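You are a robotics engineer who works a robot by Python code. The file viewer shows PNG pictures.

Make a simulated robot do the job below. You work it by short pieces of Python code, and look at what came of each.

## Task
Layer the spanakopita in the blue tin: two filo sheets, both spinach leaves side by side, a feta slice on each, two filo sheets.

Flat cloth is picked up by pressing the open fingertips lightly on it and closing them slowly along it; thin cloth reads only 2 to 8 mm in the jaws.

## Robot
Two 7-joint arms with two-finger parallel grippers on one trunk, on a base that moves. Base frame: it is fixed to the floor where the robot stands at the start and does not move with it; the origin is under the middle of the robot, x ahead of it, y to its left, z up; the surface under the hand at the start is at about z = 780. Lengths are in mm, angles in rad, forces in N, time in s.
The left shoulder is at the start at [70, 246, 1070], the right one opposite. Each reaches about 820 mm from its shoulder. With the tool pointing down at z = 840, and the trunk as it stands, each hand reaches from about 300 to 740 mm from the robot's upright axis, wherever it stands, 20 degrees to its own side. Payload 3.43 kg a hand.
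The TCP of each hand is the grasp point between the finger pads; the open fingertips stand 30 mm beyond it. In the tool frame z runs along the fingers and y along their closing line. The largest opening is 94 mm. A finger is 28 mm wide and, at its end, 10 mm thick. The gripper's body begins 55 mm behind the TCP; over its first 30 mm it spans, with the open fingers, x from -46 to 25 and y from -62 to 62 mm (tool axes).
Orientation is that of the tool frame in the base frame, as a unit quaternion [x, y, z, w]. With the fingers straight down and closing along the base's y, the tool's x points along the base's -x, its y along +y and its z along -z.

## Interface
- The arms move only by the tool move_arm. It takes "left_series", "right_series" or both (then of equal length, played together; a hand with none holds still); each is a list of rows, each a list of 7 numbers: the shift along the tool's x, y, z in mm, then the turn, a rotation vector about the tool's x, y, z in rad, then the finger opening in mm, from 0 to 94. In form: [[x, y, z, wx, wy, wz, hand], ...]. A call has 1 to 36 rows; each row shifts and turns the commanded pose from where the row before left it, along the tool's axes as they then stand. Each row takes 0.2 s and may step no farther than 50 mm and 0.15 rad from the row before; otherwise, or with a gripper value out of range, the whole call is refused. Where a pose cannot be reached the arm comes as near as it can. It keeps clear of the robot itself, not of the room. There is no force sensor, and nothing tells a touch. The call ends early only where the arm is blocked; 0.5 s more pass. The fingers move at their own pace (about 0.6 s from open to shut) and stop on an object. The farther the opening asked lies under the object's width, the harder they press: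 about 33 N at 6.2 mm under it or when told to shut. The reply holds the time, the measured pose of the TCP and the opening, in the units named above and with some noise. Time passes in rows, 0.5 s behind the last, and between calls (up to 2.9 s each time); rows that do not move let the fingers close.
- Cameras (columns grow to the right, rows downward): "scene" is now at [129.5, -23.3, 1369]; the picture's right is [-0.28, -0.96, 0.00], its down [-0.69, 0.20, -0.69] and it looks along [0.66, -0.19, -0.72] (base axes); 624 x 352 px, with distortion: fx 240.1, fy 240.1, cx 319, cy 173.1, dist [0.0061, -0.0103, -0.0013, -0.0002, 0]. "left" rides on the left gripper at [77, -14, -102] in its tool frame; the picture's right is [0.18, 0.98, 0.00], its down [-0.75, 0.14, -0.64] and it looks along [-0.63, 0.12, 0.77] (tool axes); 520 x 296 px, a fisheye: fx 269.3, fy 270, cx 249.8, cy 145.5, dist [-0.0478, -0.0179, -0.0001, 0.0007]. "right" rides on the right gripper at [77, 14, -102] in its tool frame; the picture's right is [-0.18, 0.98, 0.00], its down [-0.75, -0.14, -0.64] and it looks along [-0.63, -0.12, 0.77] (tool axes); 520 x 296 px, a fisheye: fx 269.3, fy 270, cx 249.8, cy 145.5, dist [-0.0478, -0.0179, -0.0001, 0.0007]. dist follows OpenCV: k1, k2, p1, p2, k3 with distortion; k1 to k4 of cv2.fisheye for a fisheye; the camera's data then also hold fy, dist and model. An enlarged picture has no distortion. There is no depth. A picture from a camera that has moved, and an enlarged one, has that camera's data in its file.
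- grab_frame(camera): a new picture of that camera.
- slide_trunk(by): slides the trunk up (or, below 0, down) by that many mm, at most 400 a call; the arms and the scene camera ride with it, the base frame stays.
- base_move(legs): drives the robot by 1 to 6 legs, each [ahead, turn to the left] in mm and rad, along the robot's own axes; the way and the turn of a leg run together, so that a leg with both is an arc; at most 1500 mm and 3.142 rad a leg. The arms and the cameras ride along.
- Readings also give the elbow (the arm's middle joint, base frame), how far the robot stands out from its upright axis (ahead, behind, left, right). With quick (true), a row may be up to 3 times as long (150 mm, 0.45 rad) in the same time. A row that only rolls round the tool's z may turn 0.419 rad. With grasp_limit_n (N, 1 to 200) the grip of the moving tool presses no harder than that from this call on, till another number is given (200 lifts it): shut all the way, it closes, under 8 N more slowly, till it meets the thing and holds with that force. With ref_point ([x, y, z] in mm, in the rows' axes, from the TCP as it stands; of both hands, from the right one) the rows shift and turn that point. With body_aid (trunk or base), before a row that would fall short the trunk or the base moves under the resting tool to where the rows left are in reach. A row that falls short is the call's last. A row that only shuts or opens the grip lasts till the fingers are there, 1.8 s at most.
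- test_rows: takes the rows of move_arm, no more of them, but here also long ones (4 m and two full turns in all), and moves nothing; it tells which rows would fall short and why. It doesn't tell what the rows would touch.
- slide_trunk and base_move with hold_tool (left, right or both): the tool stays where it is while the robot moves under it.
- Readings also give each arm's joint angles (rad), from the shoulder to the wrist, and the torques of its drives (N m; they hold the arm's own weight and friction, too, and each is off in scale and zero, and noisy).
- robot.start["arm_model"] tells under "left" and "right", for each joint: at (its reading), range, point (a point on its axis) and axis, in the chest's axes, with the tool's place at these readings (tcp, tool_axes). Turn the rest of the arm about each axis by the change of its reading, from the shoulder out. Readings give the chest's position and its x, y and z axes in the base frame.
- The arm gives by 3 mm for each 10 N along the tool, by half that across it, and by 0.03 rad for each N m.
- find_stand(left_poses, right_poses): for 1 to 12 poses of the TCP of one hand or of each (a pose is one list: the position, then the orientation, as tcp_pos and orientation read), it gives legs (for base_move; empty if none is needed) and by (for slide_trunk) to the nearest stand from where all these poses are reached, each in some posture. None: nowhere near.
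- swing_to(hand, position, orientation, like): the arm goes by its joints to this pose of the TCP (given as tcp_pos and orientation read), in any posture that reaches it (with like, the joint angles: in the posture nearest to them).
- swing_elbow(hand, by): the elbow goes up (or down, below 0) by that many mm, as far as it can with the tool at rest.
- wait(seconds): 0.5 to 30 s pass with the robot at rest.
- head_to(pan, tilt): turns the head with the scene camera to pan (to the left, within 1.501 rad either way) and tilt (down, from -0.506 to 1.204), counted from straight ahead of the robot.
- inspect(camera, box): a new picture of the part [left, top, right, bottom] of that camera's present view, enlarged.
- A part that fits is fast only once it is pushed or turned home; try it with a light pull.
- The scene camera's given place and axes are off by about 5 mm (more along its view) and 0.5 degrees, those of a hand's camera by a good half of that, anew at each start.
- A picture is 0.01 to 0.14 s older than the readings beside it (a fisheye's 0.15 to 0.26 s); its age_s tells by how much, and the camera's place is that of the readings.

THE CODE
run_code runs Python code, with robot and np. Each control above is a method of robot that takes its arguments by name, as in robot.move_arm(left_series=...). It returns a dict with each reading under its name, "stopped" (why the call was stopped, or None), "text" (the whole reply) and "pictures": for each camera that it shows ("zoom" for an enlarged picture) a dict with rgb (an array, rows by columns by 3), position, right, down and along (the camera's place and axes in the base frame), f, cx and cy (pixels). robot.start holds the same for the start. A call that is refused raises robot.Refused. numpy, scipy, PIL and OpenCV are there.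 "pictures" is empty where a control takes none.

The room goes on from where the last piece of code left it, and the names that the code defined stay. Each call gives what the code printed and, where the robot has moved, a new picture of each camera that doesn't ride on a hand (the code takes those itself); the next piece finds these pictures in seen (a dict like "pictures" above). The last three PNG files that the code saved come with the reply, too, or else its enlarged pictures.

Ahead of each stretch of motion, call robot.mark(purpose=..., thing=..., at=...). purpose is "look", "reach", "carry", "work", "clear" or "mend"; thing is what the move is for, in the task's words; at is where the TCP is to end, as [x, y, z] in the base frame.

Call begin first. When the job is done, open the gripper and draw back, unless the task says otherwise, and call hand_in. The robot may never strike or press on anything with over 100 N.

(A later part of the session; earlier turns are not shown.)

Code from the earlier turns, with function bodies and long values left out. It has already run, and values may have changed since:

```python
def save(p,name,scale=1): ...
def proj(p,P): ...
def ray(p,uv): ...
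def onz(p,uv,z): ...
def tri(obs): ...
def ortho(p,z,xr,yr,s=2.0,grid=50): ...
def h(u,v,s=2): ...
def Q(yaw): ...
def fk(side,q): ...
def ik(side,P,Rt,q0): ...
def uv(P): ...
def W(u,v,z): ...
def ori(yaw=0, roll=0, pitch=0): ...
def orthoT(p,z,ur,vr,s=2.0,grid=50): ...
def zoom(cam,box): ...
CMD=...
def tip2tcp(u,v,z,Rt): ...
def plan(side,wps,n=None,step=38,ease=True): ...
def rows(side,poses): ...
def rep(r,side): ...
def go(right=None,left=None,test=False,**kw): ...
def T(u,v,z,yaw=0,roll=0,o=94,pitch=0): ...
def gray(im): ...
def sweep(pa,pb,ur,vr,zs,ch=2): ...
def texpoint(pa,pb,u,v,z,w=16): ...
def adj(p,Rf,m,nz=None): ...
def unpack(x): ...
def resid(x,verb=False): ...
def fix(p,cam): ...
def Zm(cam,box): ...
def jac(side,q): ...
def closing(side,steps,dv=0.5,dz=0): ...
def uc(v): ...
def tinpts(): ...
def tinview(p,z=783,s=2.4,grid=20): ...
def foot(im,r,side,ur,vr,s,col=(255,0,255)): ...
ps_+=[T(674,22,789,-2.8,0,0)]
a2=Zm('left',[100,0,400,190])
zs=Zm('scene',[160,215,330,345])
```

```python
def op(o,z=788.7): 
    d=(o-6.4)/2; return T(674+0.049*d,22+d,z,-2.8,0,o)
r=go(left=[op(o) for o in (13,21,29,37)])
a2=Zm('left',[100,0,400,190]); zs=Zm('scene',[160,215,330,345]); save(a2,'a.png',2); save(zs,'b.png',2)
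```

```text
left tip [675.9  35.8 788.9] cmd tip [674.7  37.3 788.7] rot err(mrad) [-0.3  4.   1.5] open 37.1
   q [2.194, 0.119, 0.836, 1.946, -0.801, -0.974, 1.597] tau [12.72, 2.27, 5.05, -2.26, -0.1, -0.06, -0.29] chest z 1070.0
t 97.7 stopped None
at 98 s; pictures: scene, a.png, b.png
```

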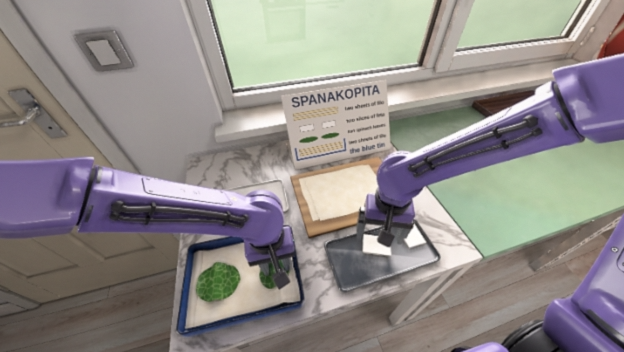

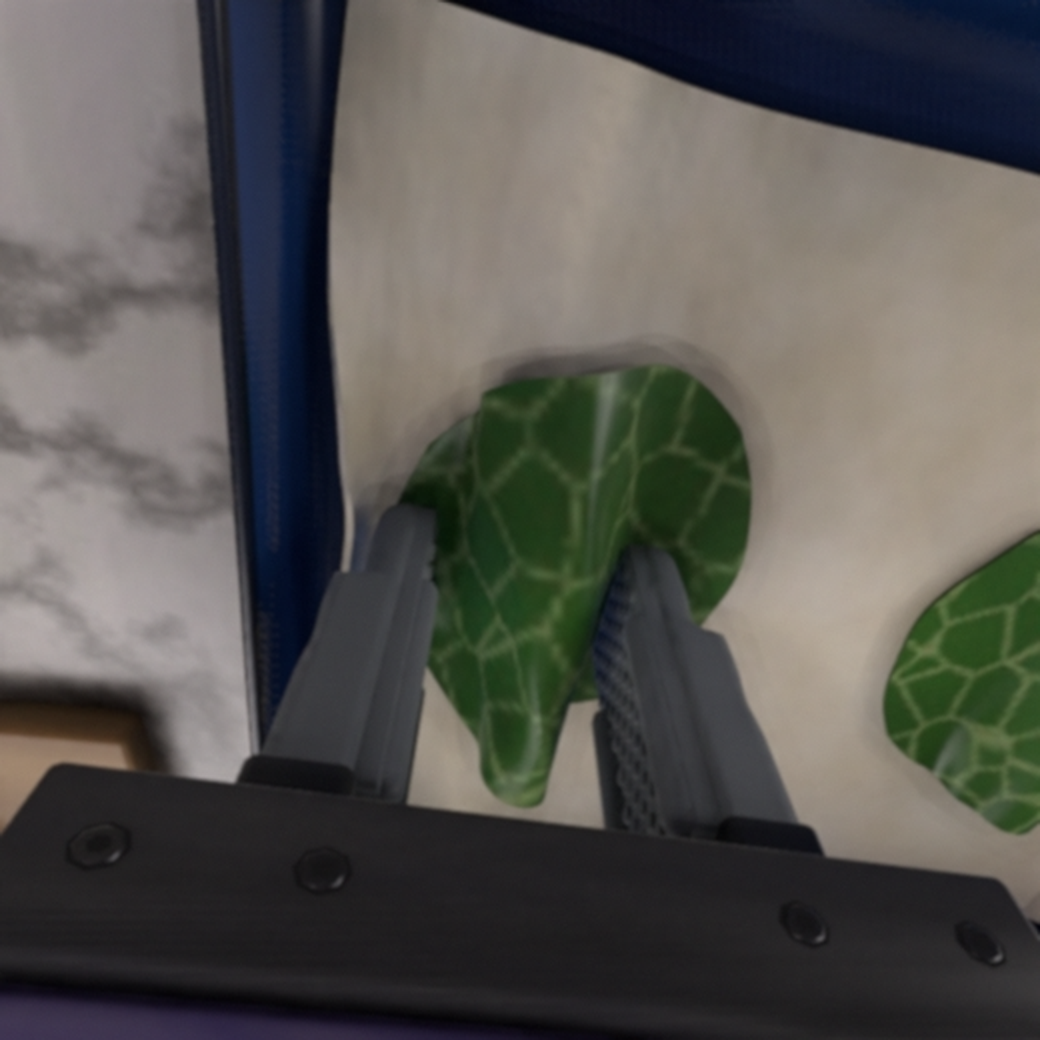

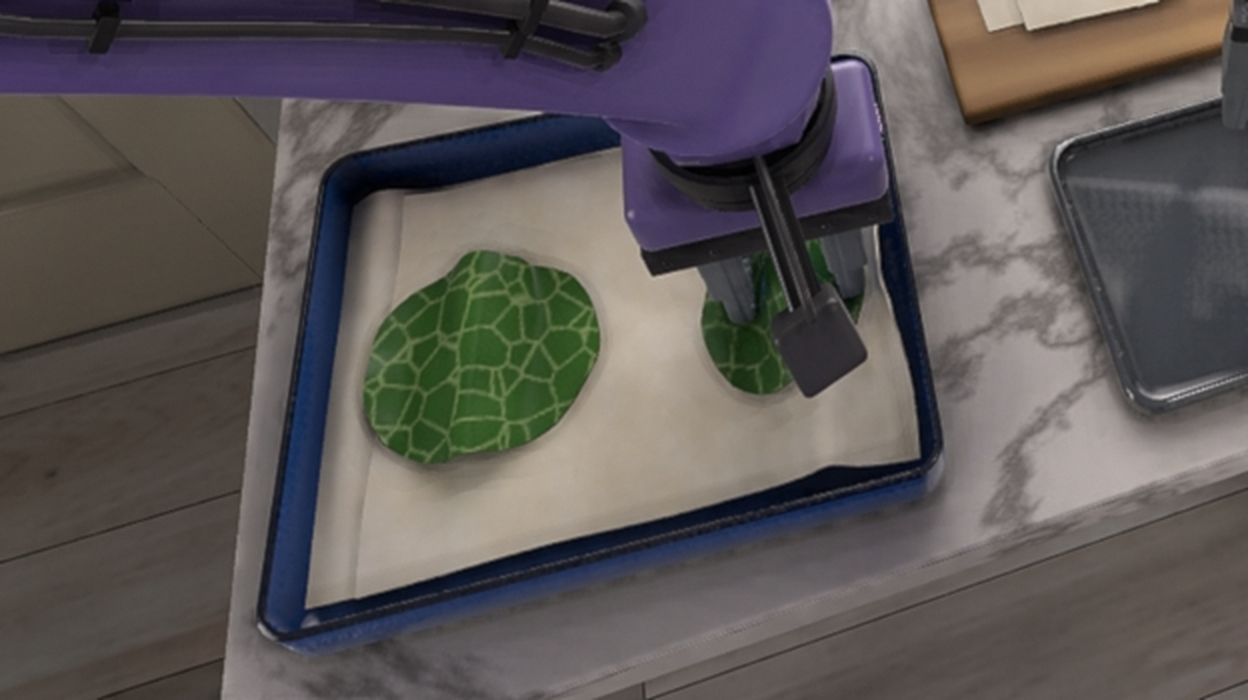

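```python
def op(o,z=788.9): 
    d=(o-6.4)/2; return T(674+0.049*d,22+d,z,-2.8,1.3,o)
r=go(left=[op(o) for o in (43,50,57,64)])
a2=Zm('left',[100,0,400,190]); zs=Zm('scene',[160,215,330,345]); save(a2,'a.png',2); save(zs,'b.png',2)
```

```text
left tip [676.   50.1 789.1] cmd tip [675.4  50.8 788.9] rot err(mrad) [ 1.7 -3.3  1.5] open 64.2
   q [2.218, 0.127, 0.813, 1.97, -0.806, -0.977, 1.597] tau [12.89, 2.37, 4.96, -2.47, -0.15, -0.05, -0.27] chest z 1070.0
t 98.9 stopped None
at 99 s; pictures: scene, a.png, b.png
```

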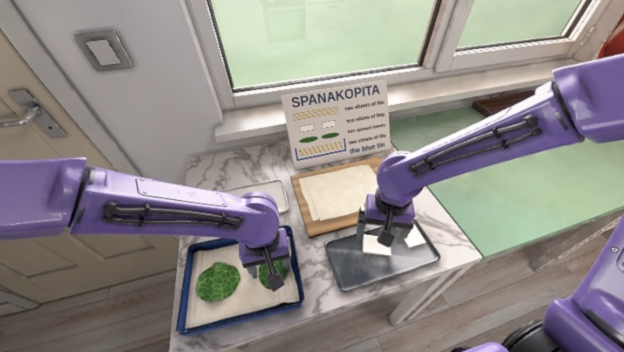

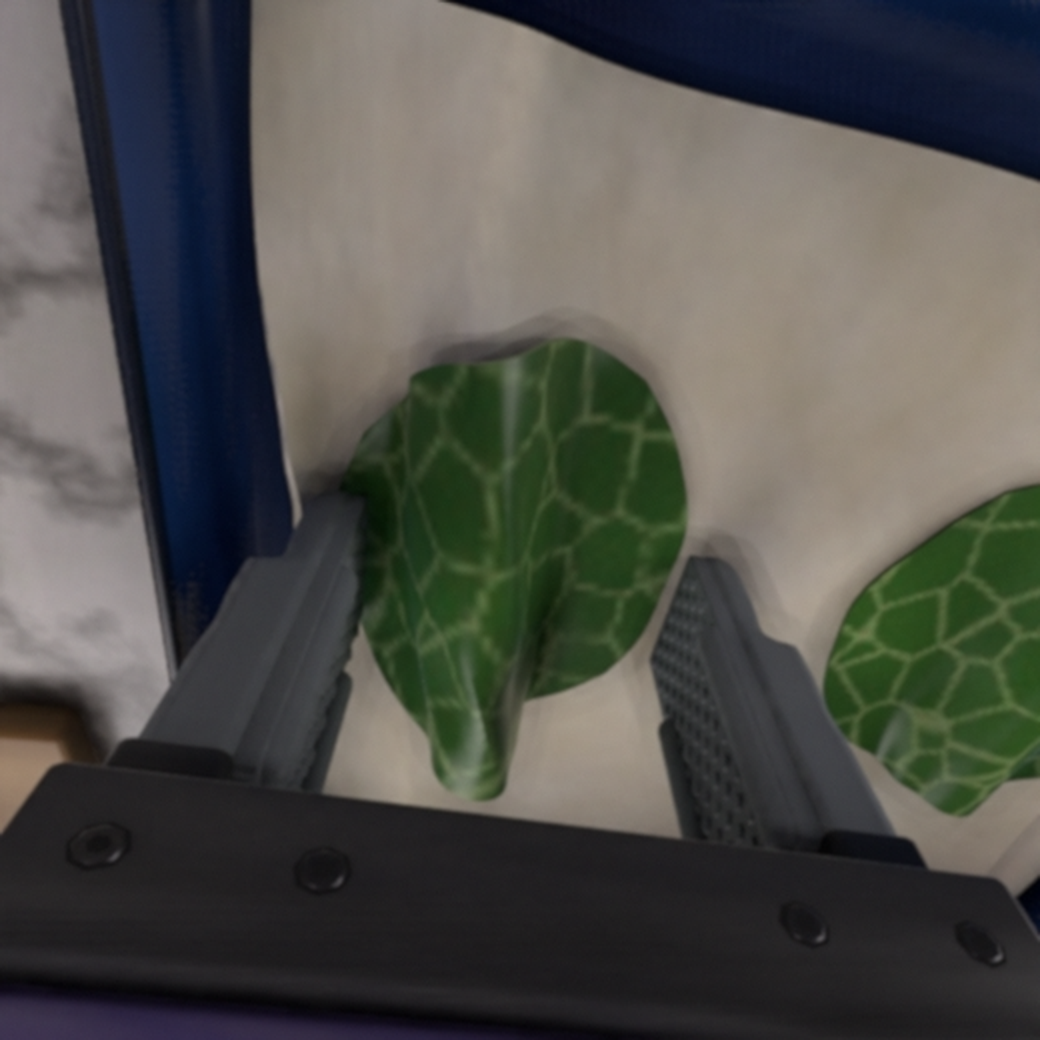

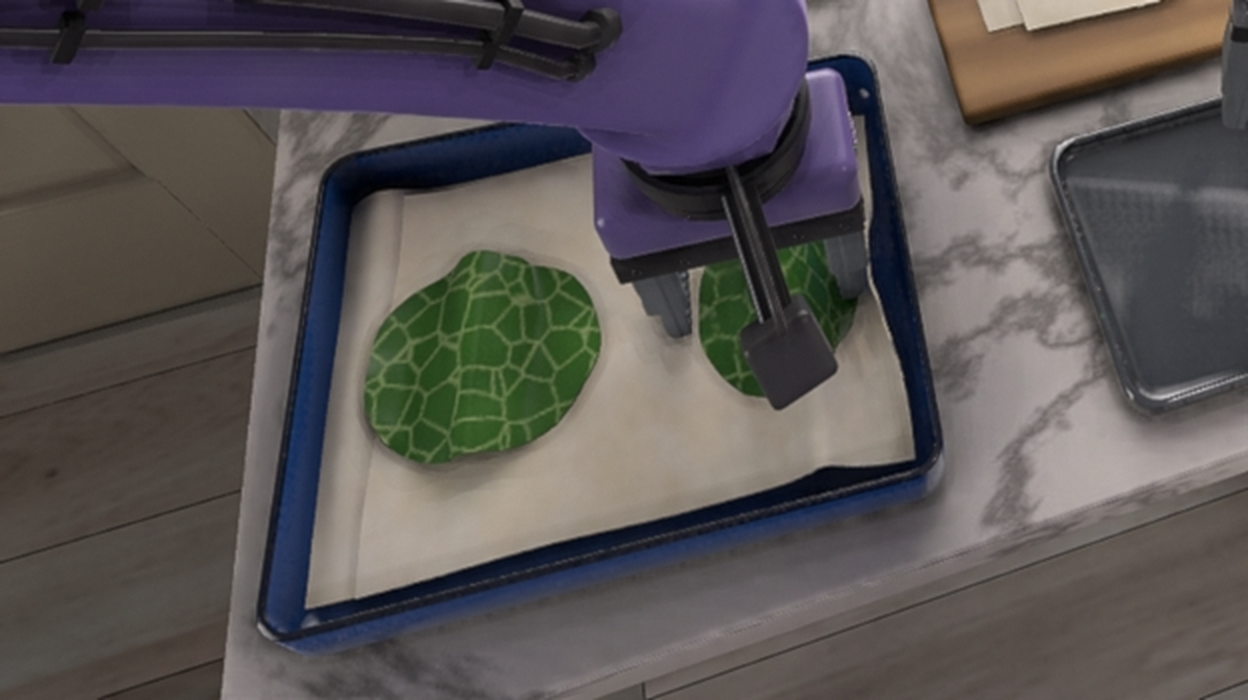

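```python
ur,vr=(600,760),(-30,140)
save(np.hstack([foot(orthoT(p,788,ur,vr,3.6,10),r,'left',ur,vr,3.6) for p in (a2,zs)]),'a.png')
c2=Zm('right',[420,20,520,130]); save(c2,'b.png',2)
```

```text
at 99 s; pictures: a.png, b.png
```

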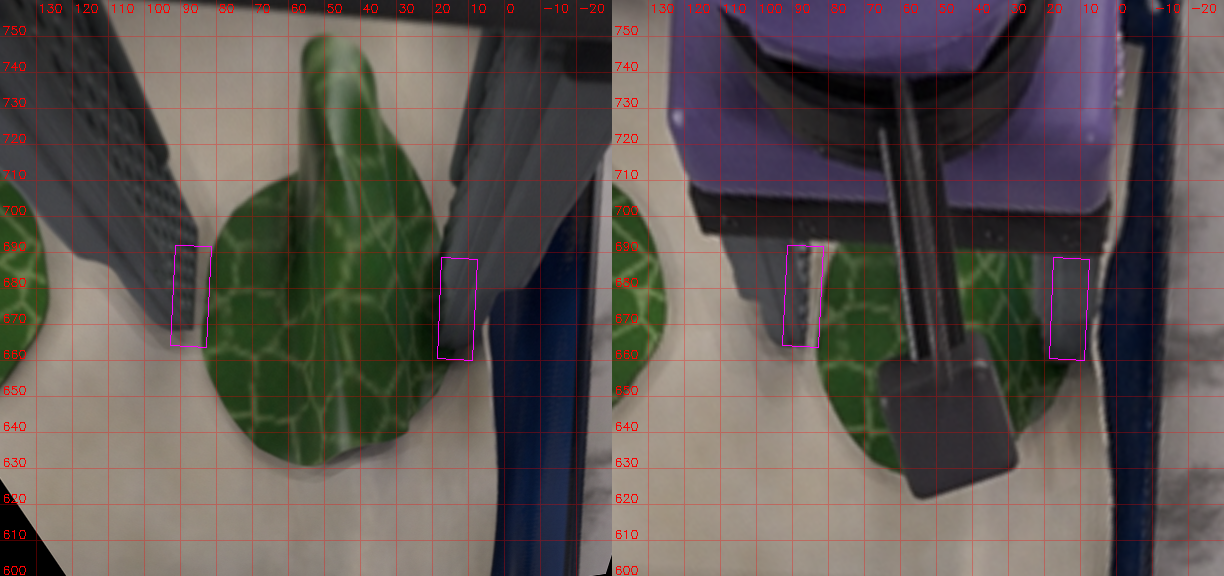

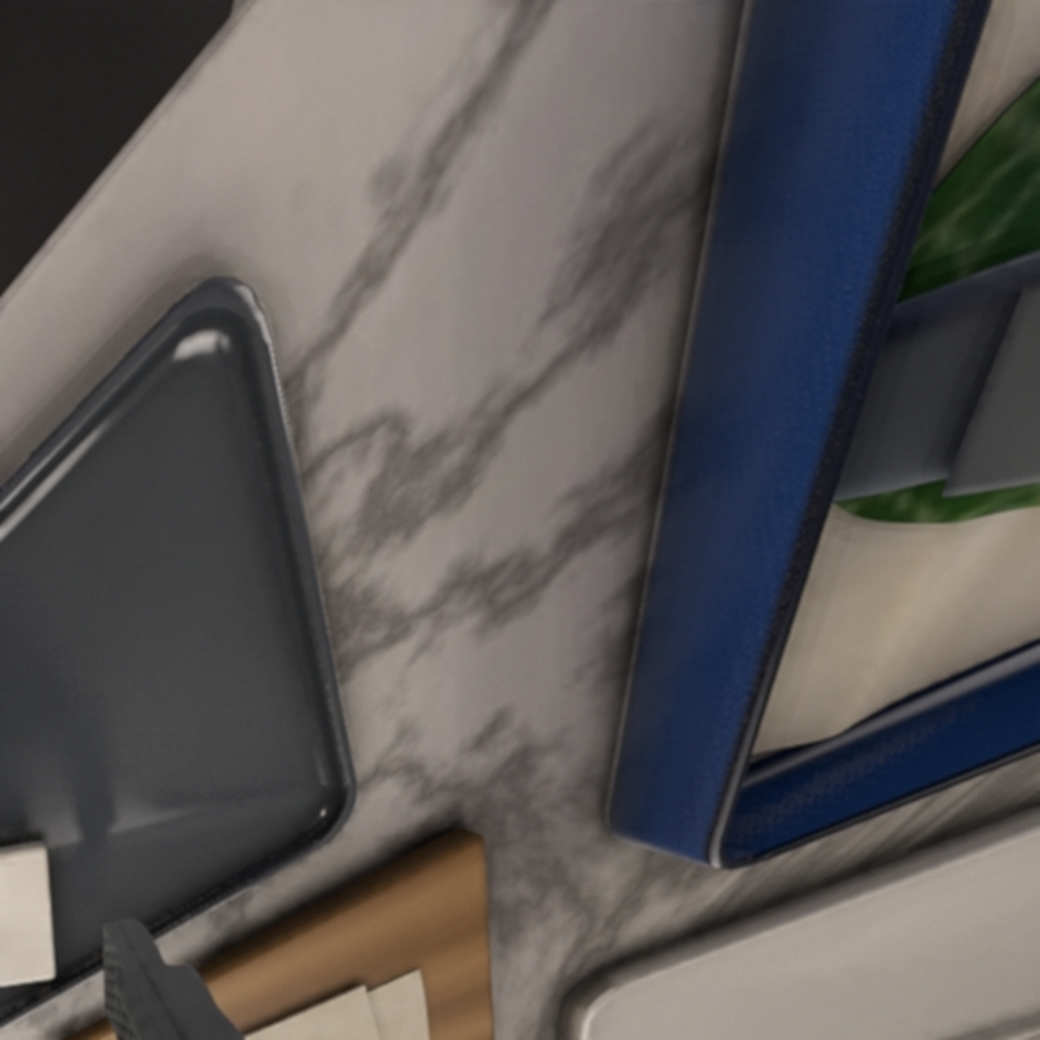

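```python
def anch(o,zA,zL,vA=16.0):
    w=o+6; roll=np.degrees(np.arcsin((zL-zA)/w)); v=vA+w/2
    return T(674+0.049*(v-22),v,(zA+zL)/2,-2.8,roll,o)
ps_=[anch(64,788.1,794),anch(54,788.1,794),anch(45,788,793),anch(45,786.5,788.5),anch(45,786.5,788.5)]+[anch(o,786.5,788.5) for o in (52,59)]
r=go(left=ps_)
a2=Zm('left',[100,0,400,190]); zs=Zm('scene',[160,215,330,345]); save(a2,'a.png',2); save(zs,'b.png',2)
```

```text
left tip [675.7  46.3 787.5] cmd tip [675.3  48.5 787.5] rot err(mrad) [-0.8  3.5  3.6] open 59.0
   q [2.204, 0.119, 0.819, 1.957, -0.801, -0.99, 1.602] tau [12.33, 2.17, 4.26, -2.2, -0.2, -0.27, -0.3] chest z 1070.8
t 100.6 stopped None
at 101 s; pictures: scene, a.png, b.png
```

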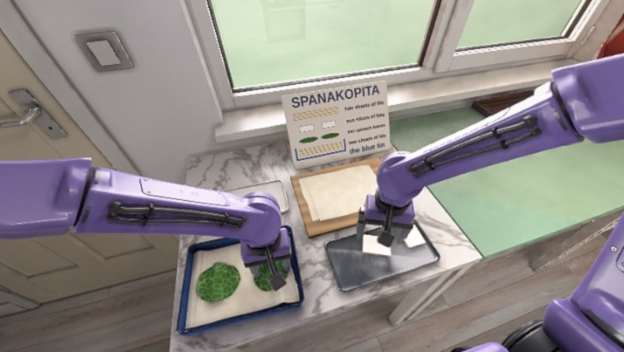

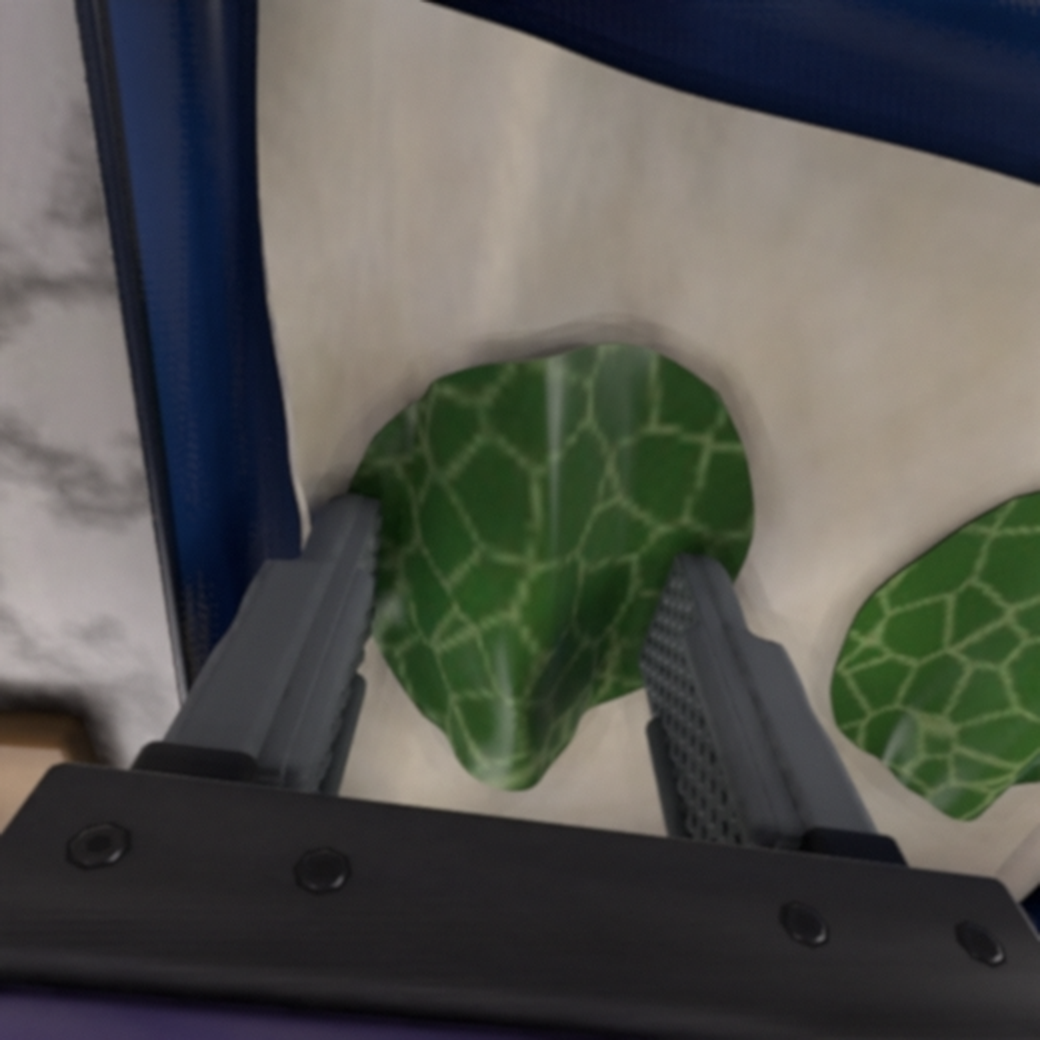

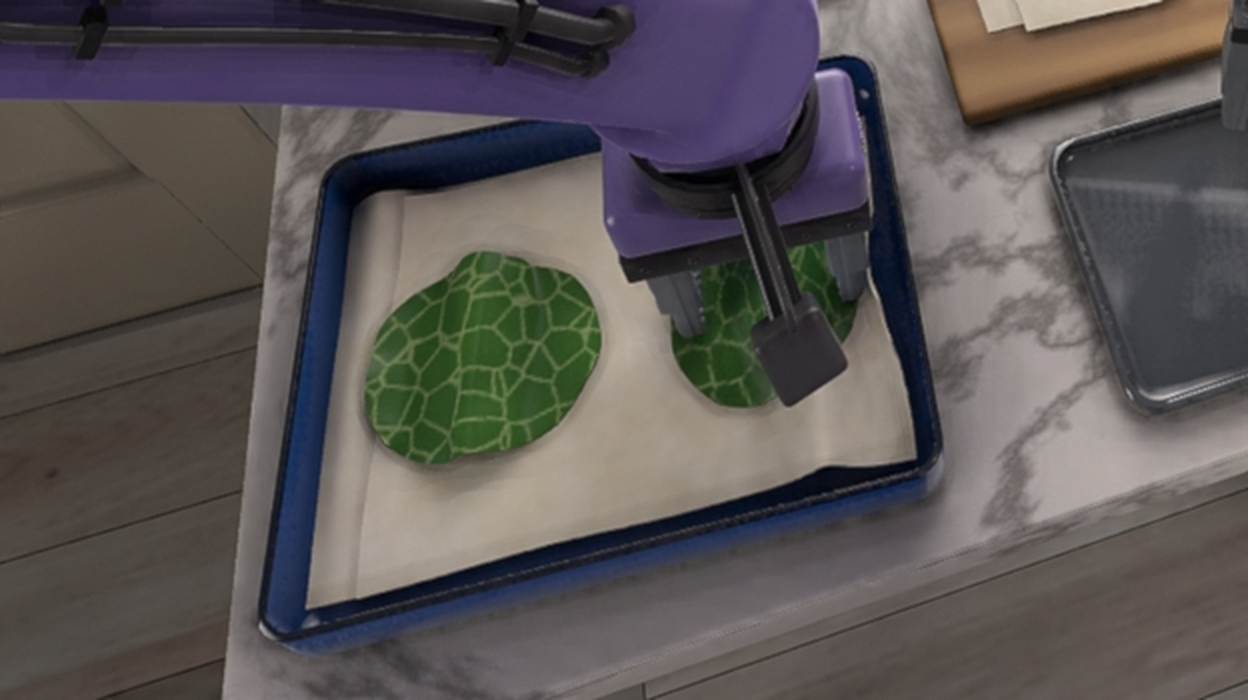

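```python
r=go(left=[anch(o,786.4,788.3) for o in (65,71,77,82)])
a2=Zm('left',[100,0,400,190]); zs=Zm('scene',[160,215,330,345]); save(a2,'a.png',2); save(zs,'b.png',2); save(tinview(zs,787),'c.png')
```

```text
left tip [676.6  58.3 787.7] cmd tip [675.9  60.  787.3] rot err(mrad) [-7.6  1.9  5.8] open 82.3
   q [2.215, 0.159, 0.799, 1.988, -0.824, -0.965, 1.583] tau [12.29, 1.97, 4.1, -2.0, -0.23, -0.26, -0.33] chest z 1070.8
t 102.0 stopped None
at 102 s; pictures: scene, a.png, b.png, c.png
```

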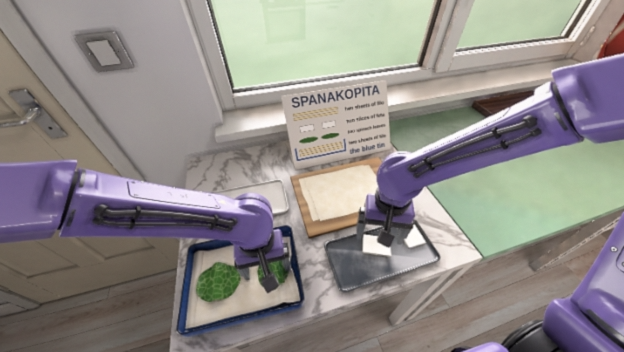

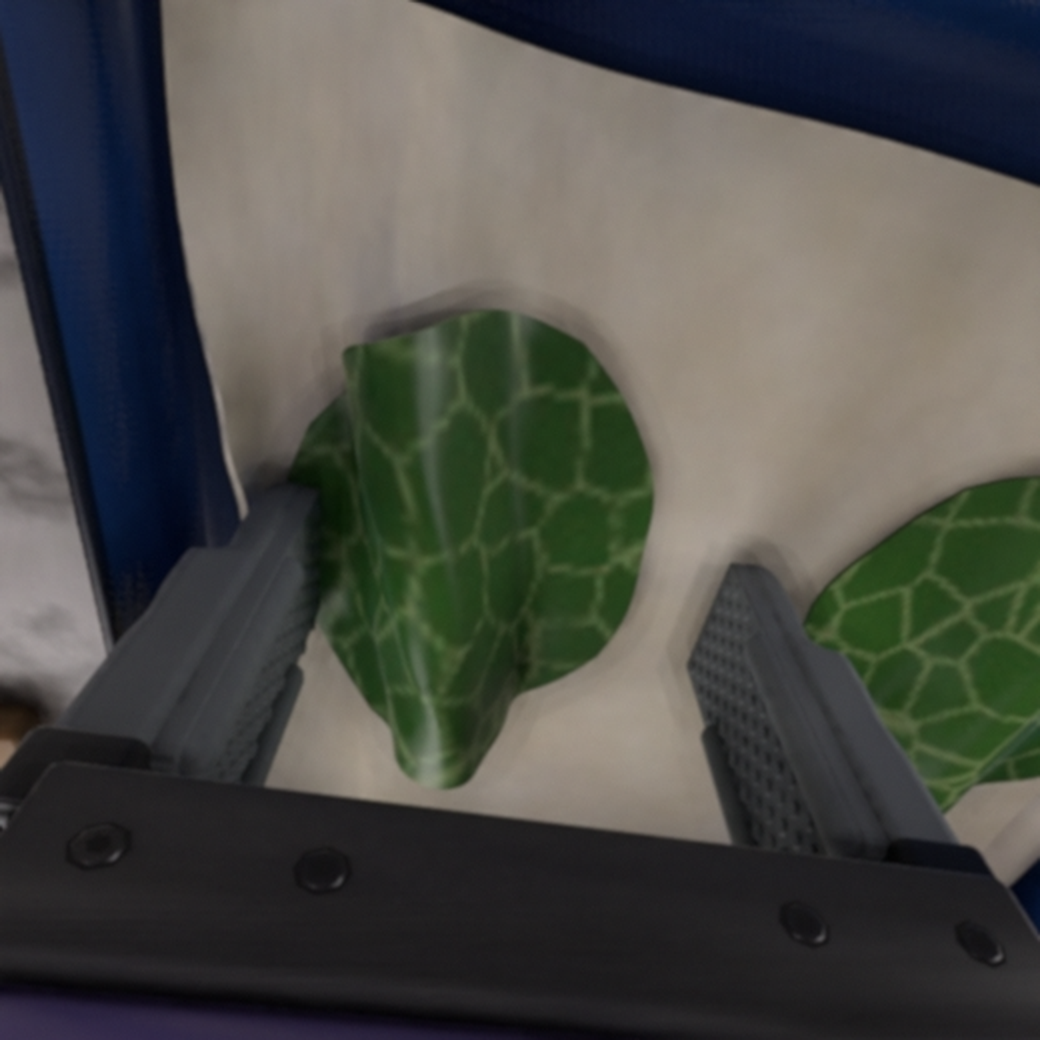

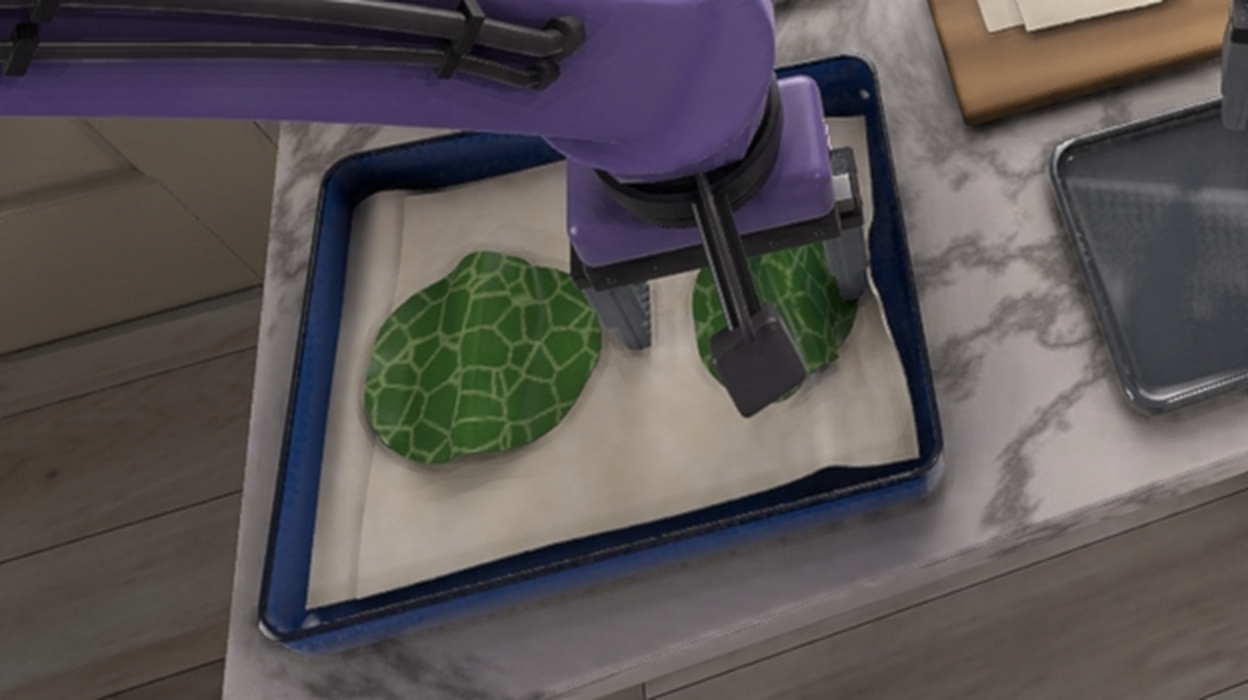

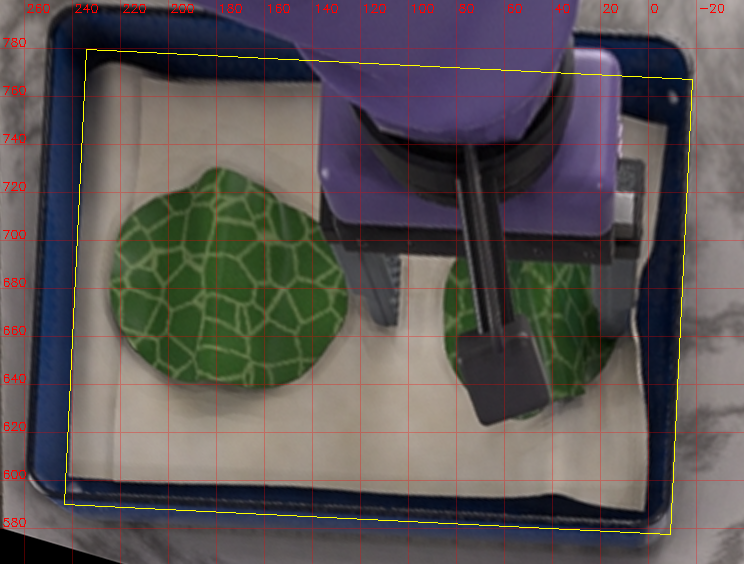

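```python
ps_=[anch(76,786.4,793.5),anch(60,786.4,793.5),anch(46,786.4,792.5),anch(46,784.6,786.2),anch(46,784.6,786.2)]+[anch(o,784.6,786.2) for o in (53,60,67)]
r=go(left=ps_)
a2=Zm('left',[100,0,400,190]); zs=Zm('scene',[160,215,330,345]); save(a2,'a.png',2); save(zs,'b.png',2)
```

```text
left tip [675.7  50.6 788.4] cmd tip [675.5  52.5 785.4] rot err(mrad) [-1.7 -1.6  3.5] open 67.0
   q [2.204, 0.143, 0.822, 1.972, -0.822, -0.988, 1.609] tau [11.01, 1.86, 3.93, -1.78, -0.24, -0.44, -0.3] chest z 1068.4
t 104.1 stopped None
at 104 s; pictures: scene, a.png, b.png
```

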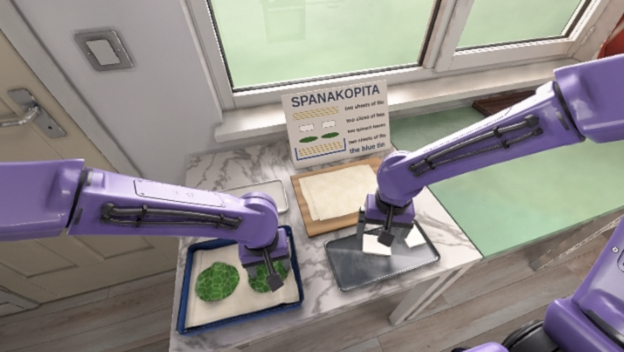

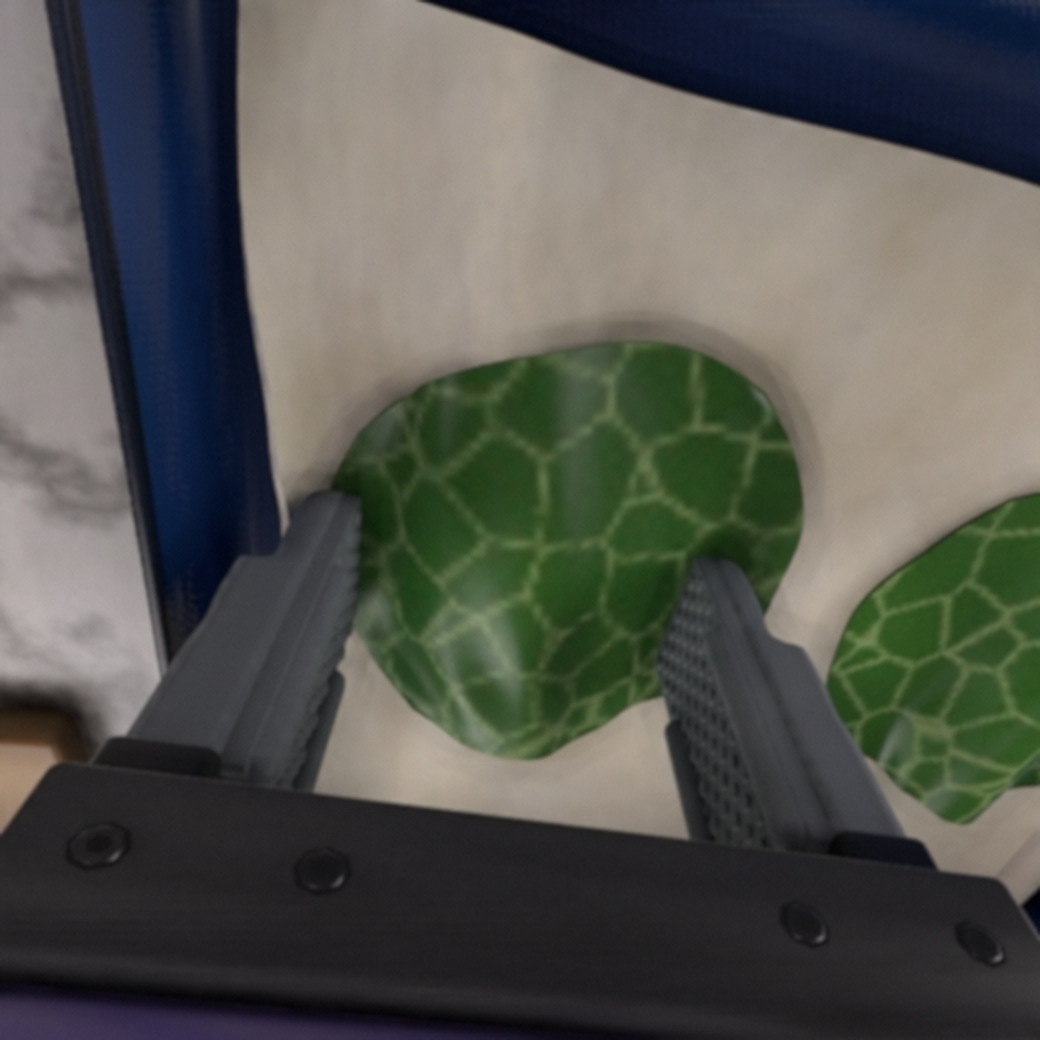

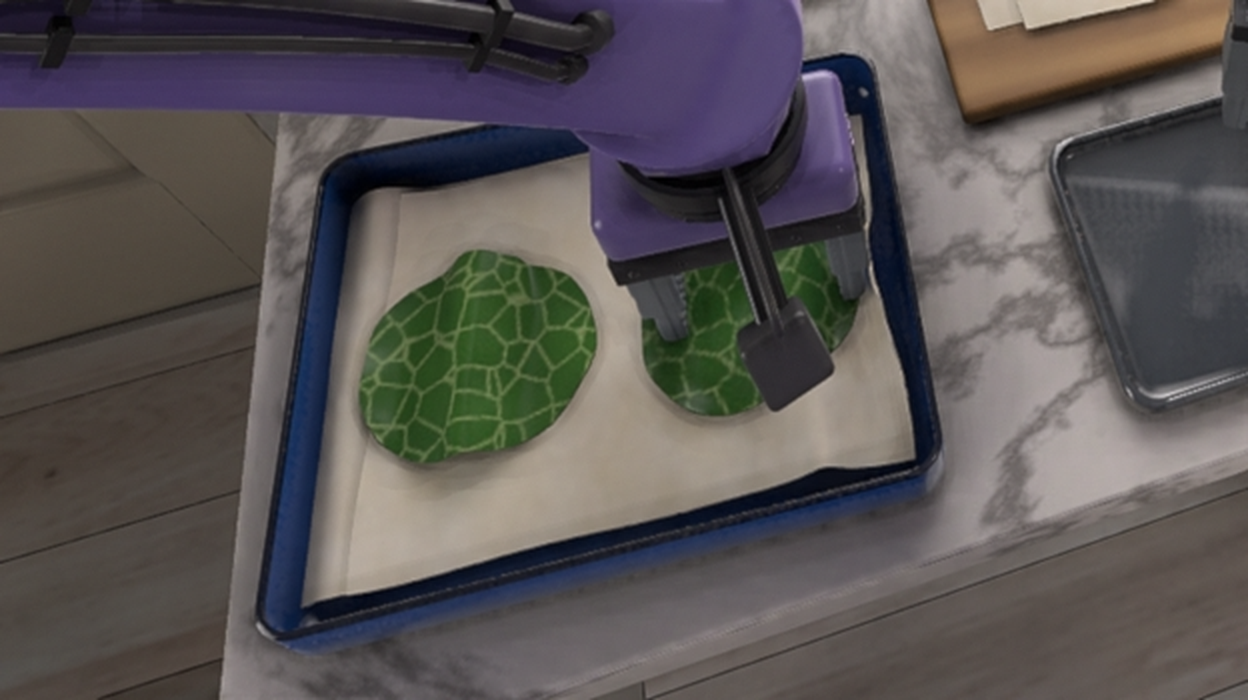

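```python
r=go(left=[anch(o,784.5,786.3,15.5) for o in (72.5,78)])
a2=Zm('left',[100,0,400,190]); zs=Zm('scene',[160,215,330,345]); save(a2,'a.png',2); save(zs,'b.png',2); save(tinview(zs,787),'c.png')
```

```text
left tip [676.6  56.2 788.1] cmd tip [675.7  57.5 785.4] rot err(mrad) [-3.2 -1.8  5.7] open 78.1
   q [2.208, 0.159, 0.813, 1.983, -0.829, -0.983, 1.6] tau [11.58, 2.17, 3.5, -2.28, -0.23, -0.46, -0.35] chest z 1068.4
t 104.9 stopped None
at 105 s; pictures: scene, a.png, b.png, c.png
```

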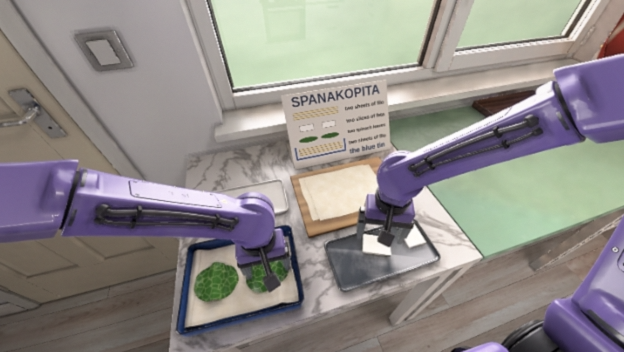

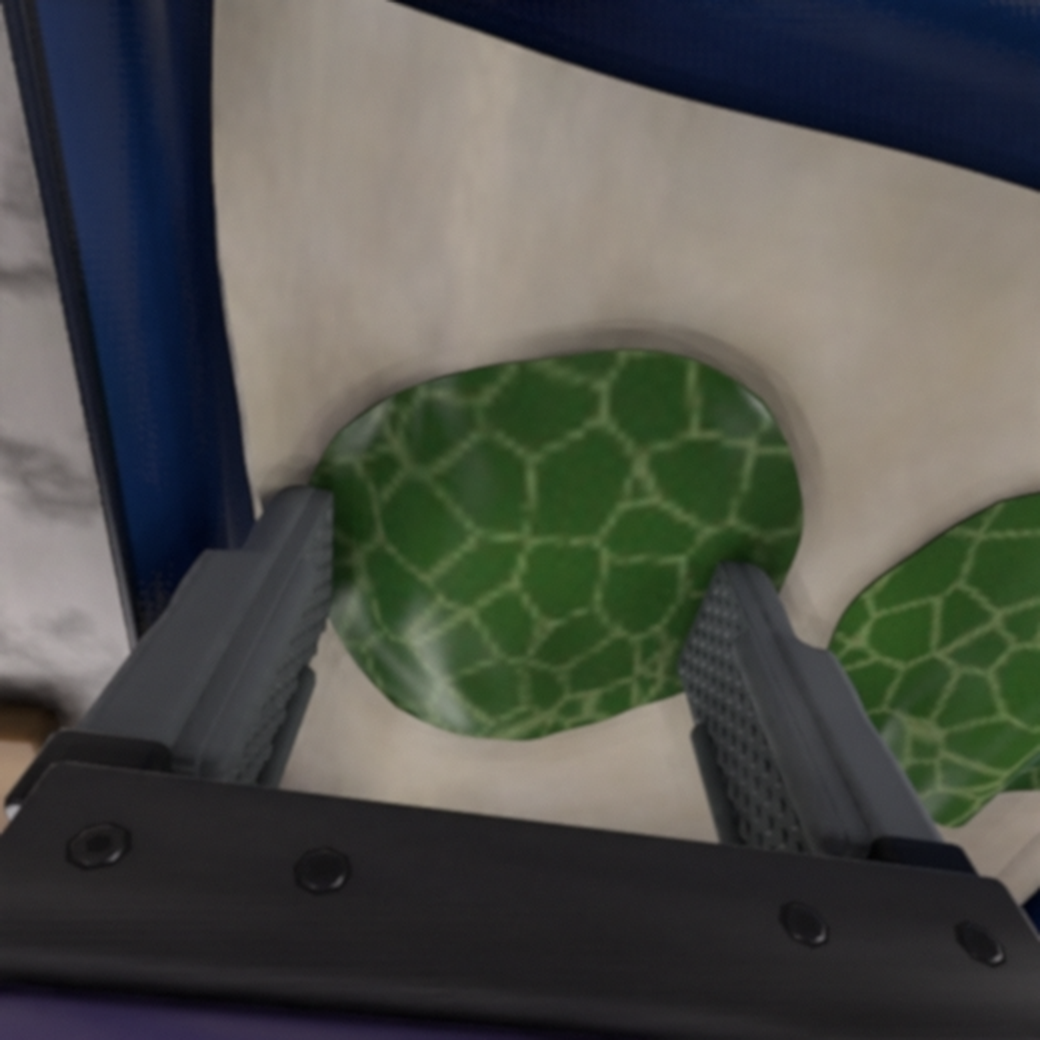

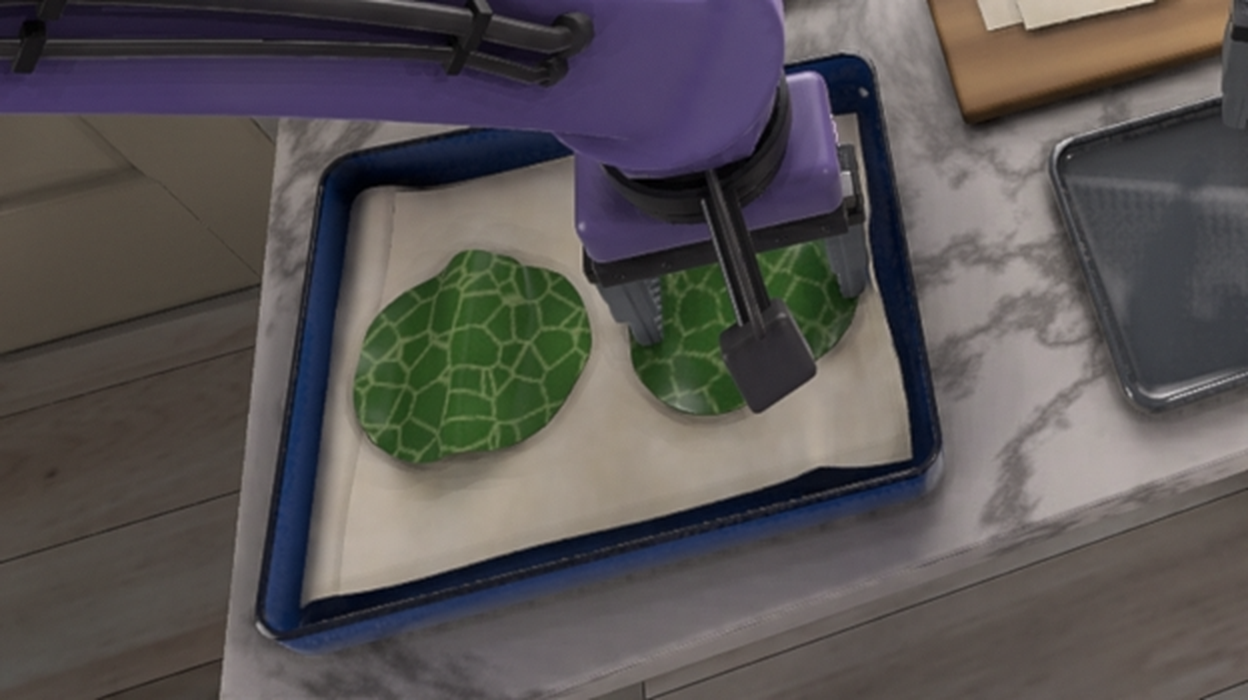

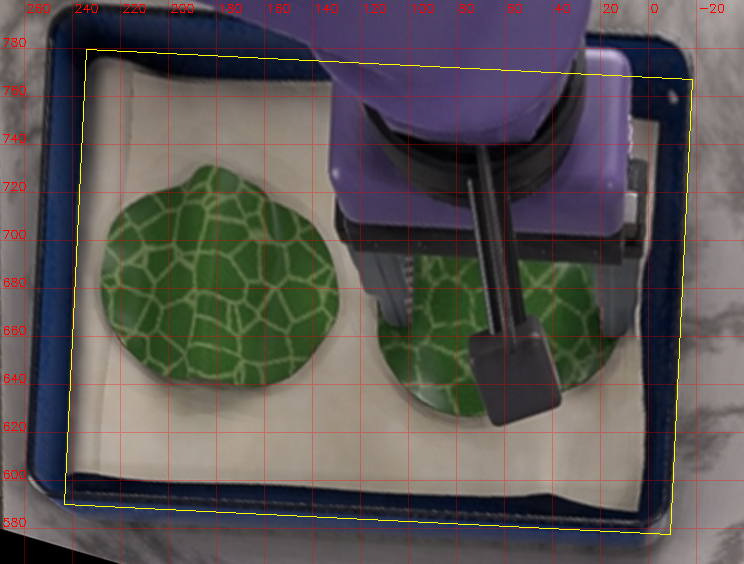

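```python
r=go(left=[anch(78,784.5,786.1,va) for va in (12,8.5)])
robot.mark(purpose='reach',thing='first feta slice',at=T(656,-219.5,786)[0].round().tolist())
pl_=plan('left',[T(676,52,830,-2.8,1,78),T(678,130,885,-10,0,80),T(678,300,925,-33,0,90),T(675,390,930,-45,0,94)],n=14)
pr_=plan('right',[T(656,-219.5,805,-24.7,0,82),T(656,-219.5,787,-24.7,0,82)],n=5); pr_=[tuple(CMD['right'])]*9+pr_
t=go(pr_,pl_,test=True)
if 'every row' in t['text']:
    r=go(pr_,pl_)
    a2=Zm('right',[100,0,400,190]); zs=Zm('scene',[160,215,330,345]); save(a2,'a.png',2); save(zs,'b.png',2); save(tinview(zs,787),'c.png')
```

```text
left tip [675.8  49.9 788.4] cmd tip [675.4  50.5 785.3] rot err(mrad) [ 1.3 -3.8  5.7] open 78.0
   q [2.206, 0.138, 0.82, 1.969, -0.819, -0.986, 1.607] tau [11.01, 1.05, 5.25, -2.33, -0.07, 0.35, -0.31] chest z 1068.4
t 105.8 stopped None
every row is in reach
right tip [ 656.9 -215.4  792.2] cmd tip [ 656.  -219.5  787. ] rot err(mrad) [ 20.6 -12.6   0.6] open 81.9
   q [2.663, 0.389, 0.108, 2.325, -0.724, -0.572, 1.295] tau [5.34, -4.73, 1.36, 0.6, 0.02, -0.85, -0.02] chest z 1069.2
left tip [675.3 388.9 929.5] cmd tip [675. 390. 930.] rot err(mrad) [ 0.  -0.   1.1] open 94.1
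   q [2.704, 1.506, 0.668, 2.157, -0.648, -2.149, 0.593] tau [7.37, -9.33, 7.67, -0.74, -0.19, -0.01, -0.3] chest z 1069.2
t 110.3 stopped None
at 110 s; pictures: scene, a.png, b.png, c.png
```

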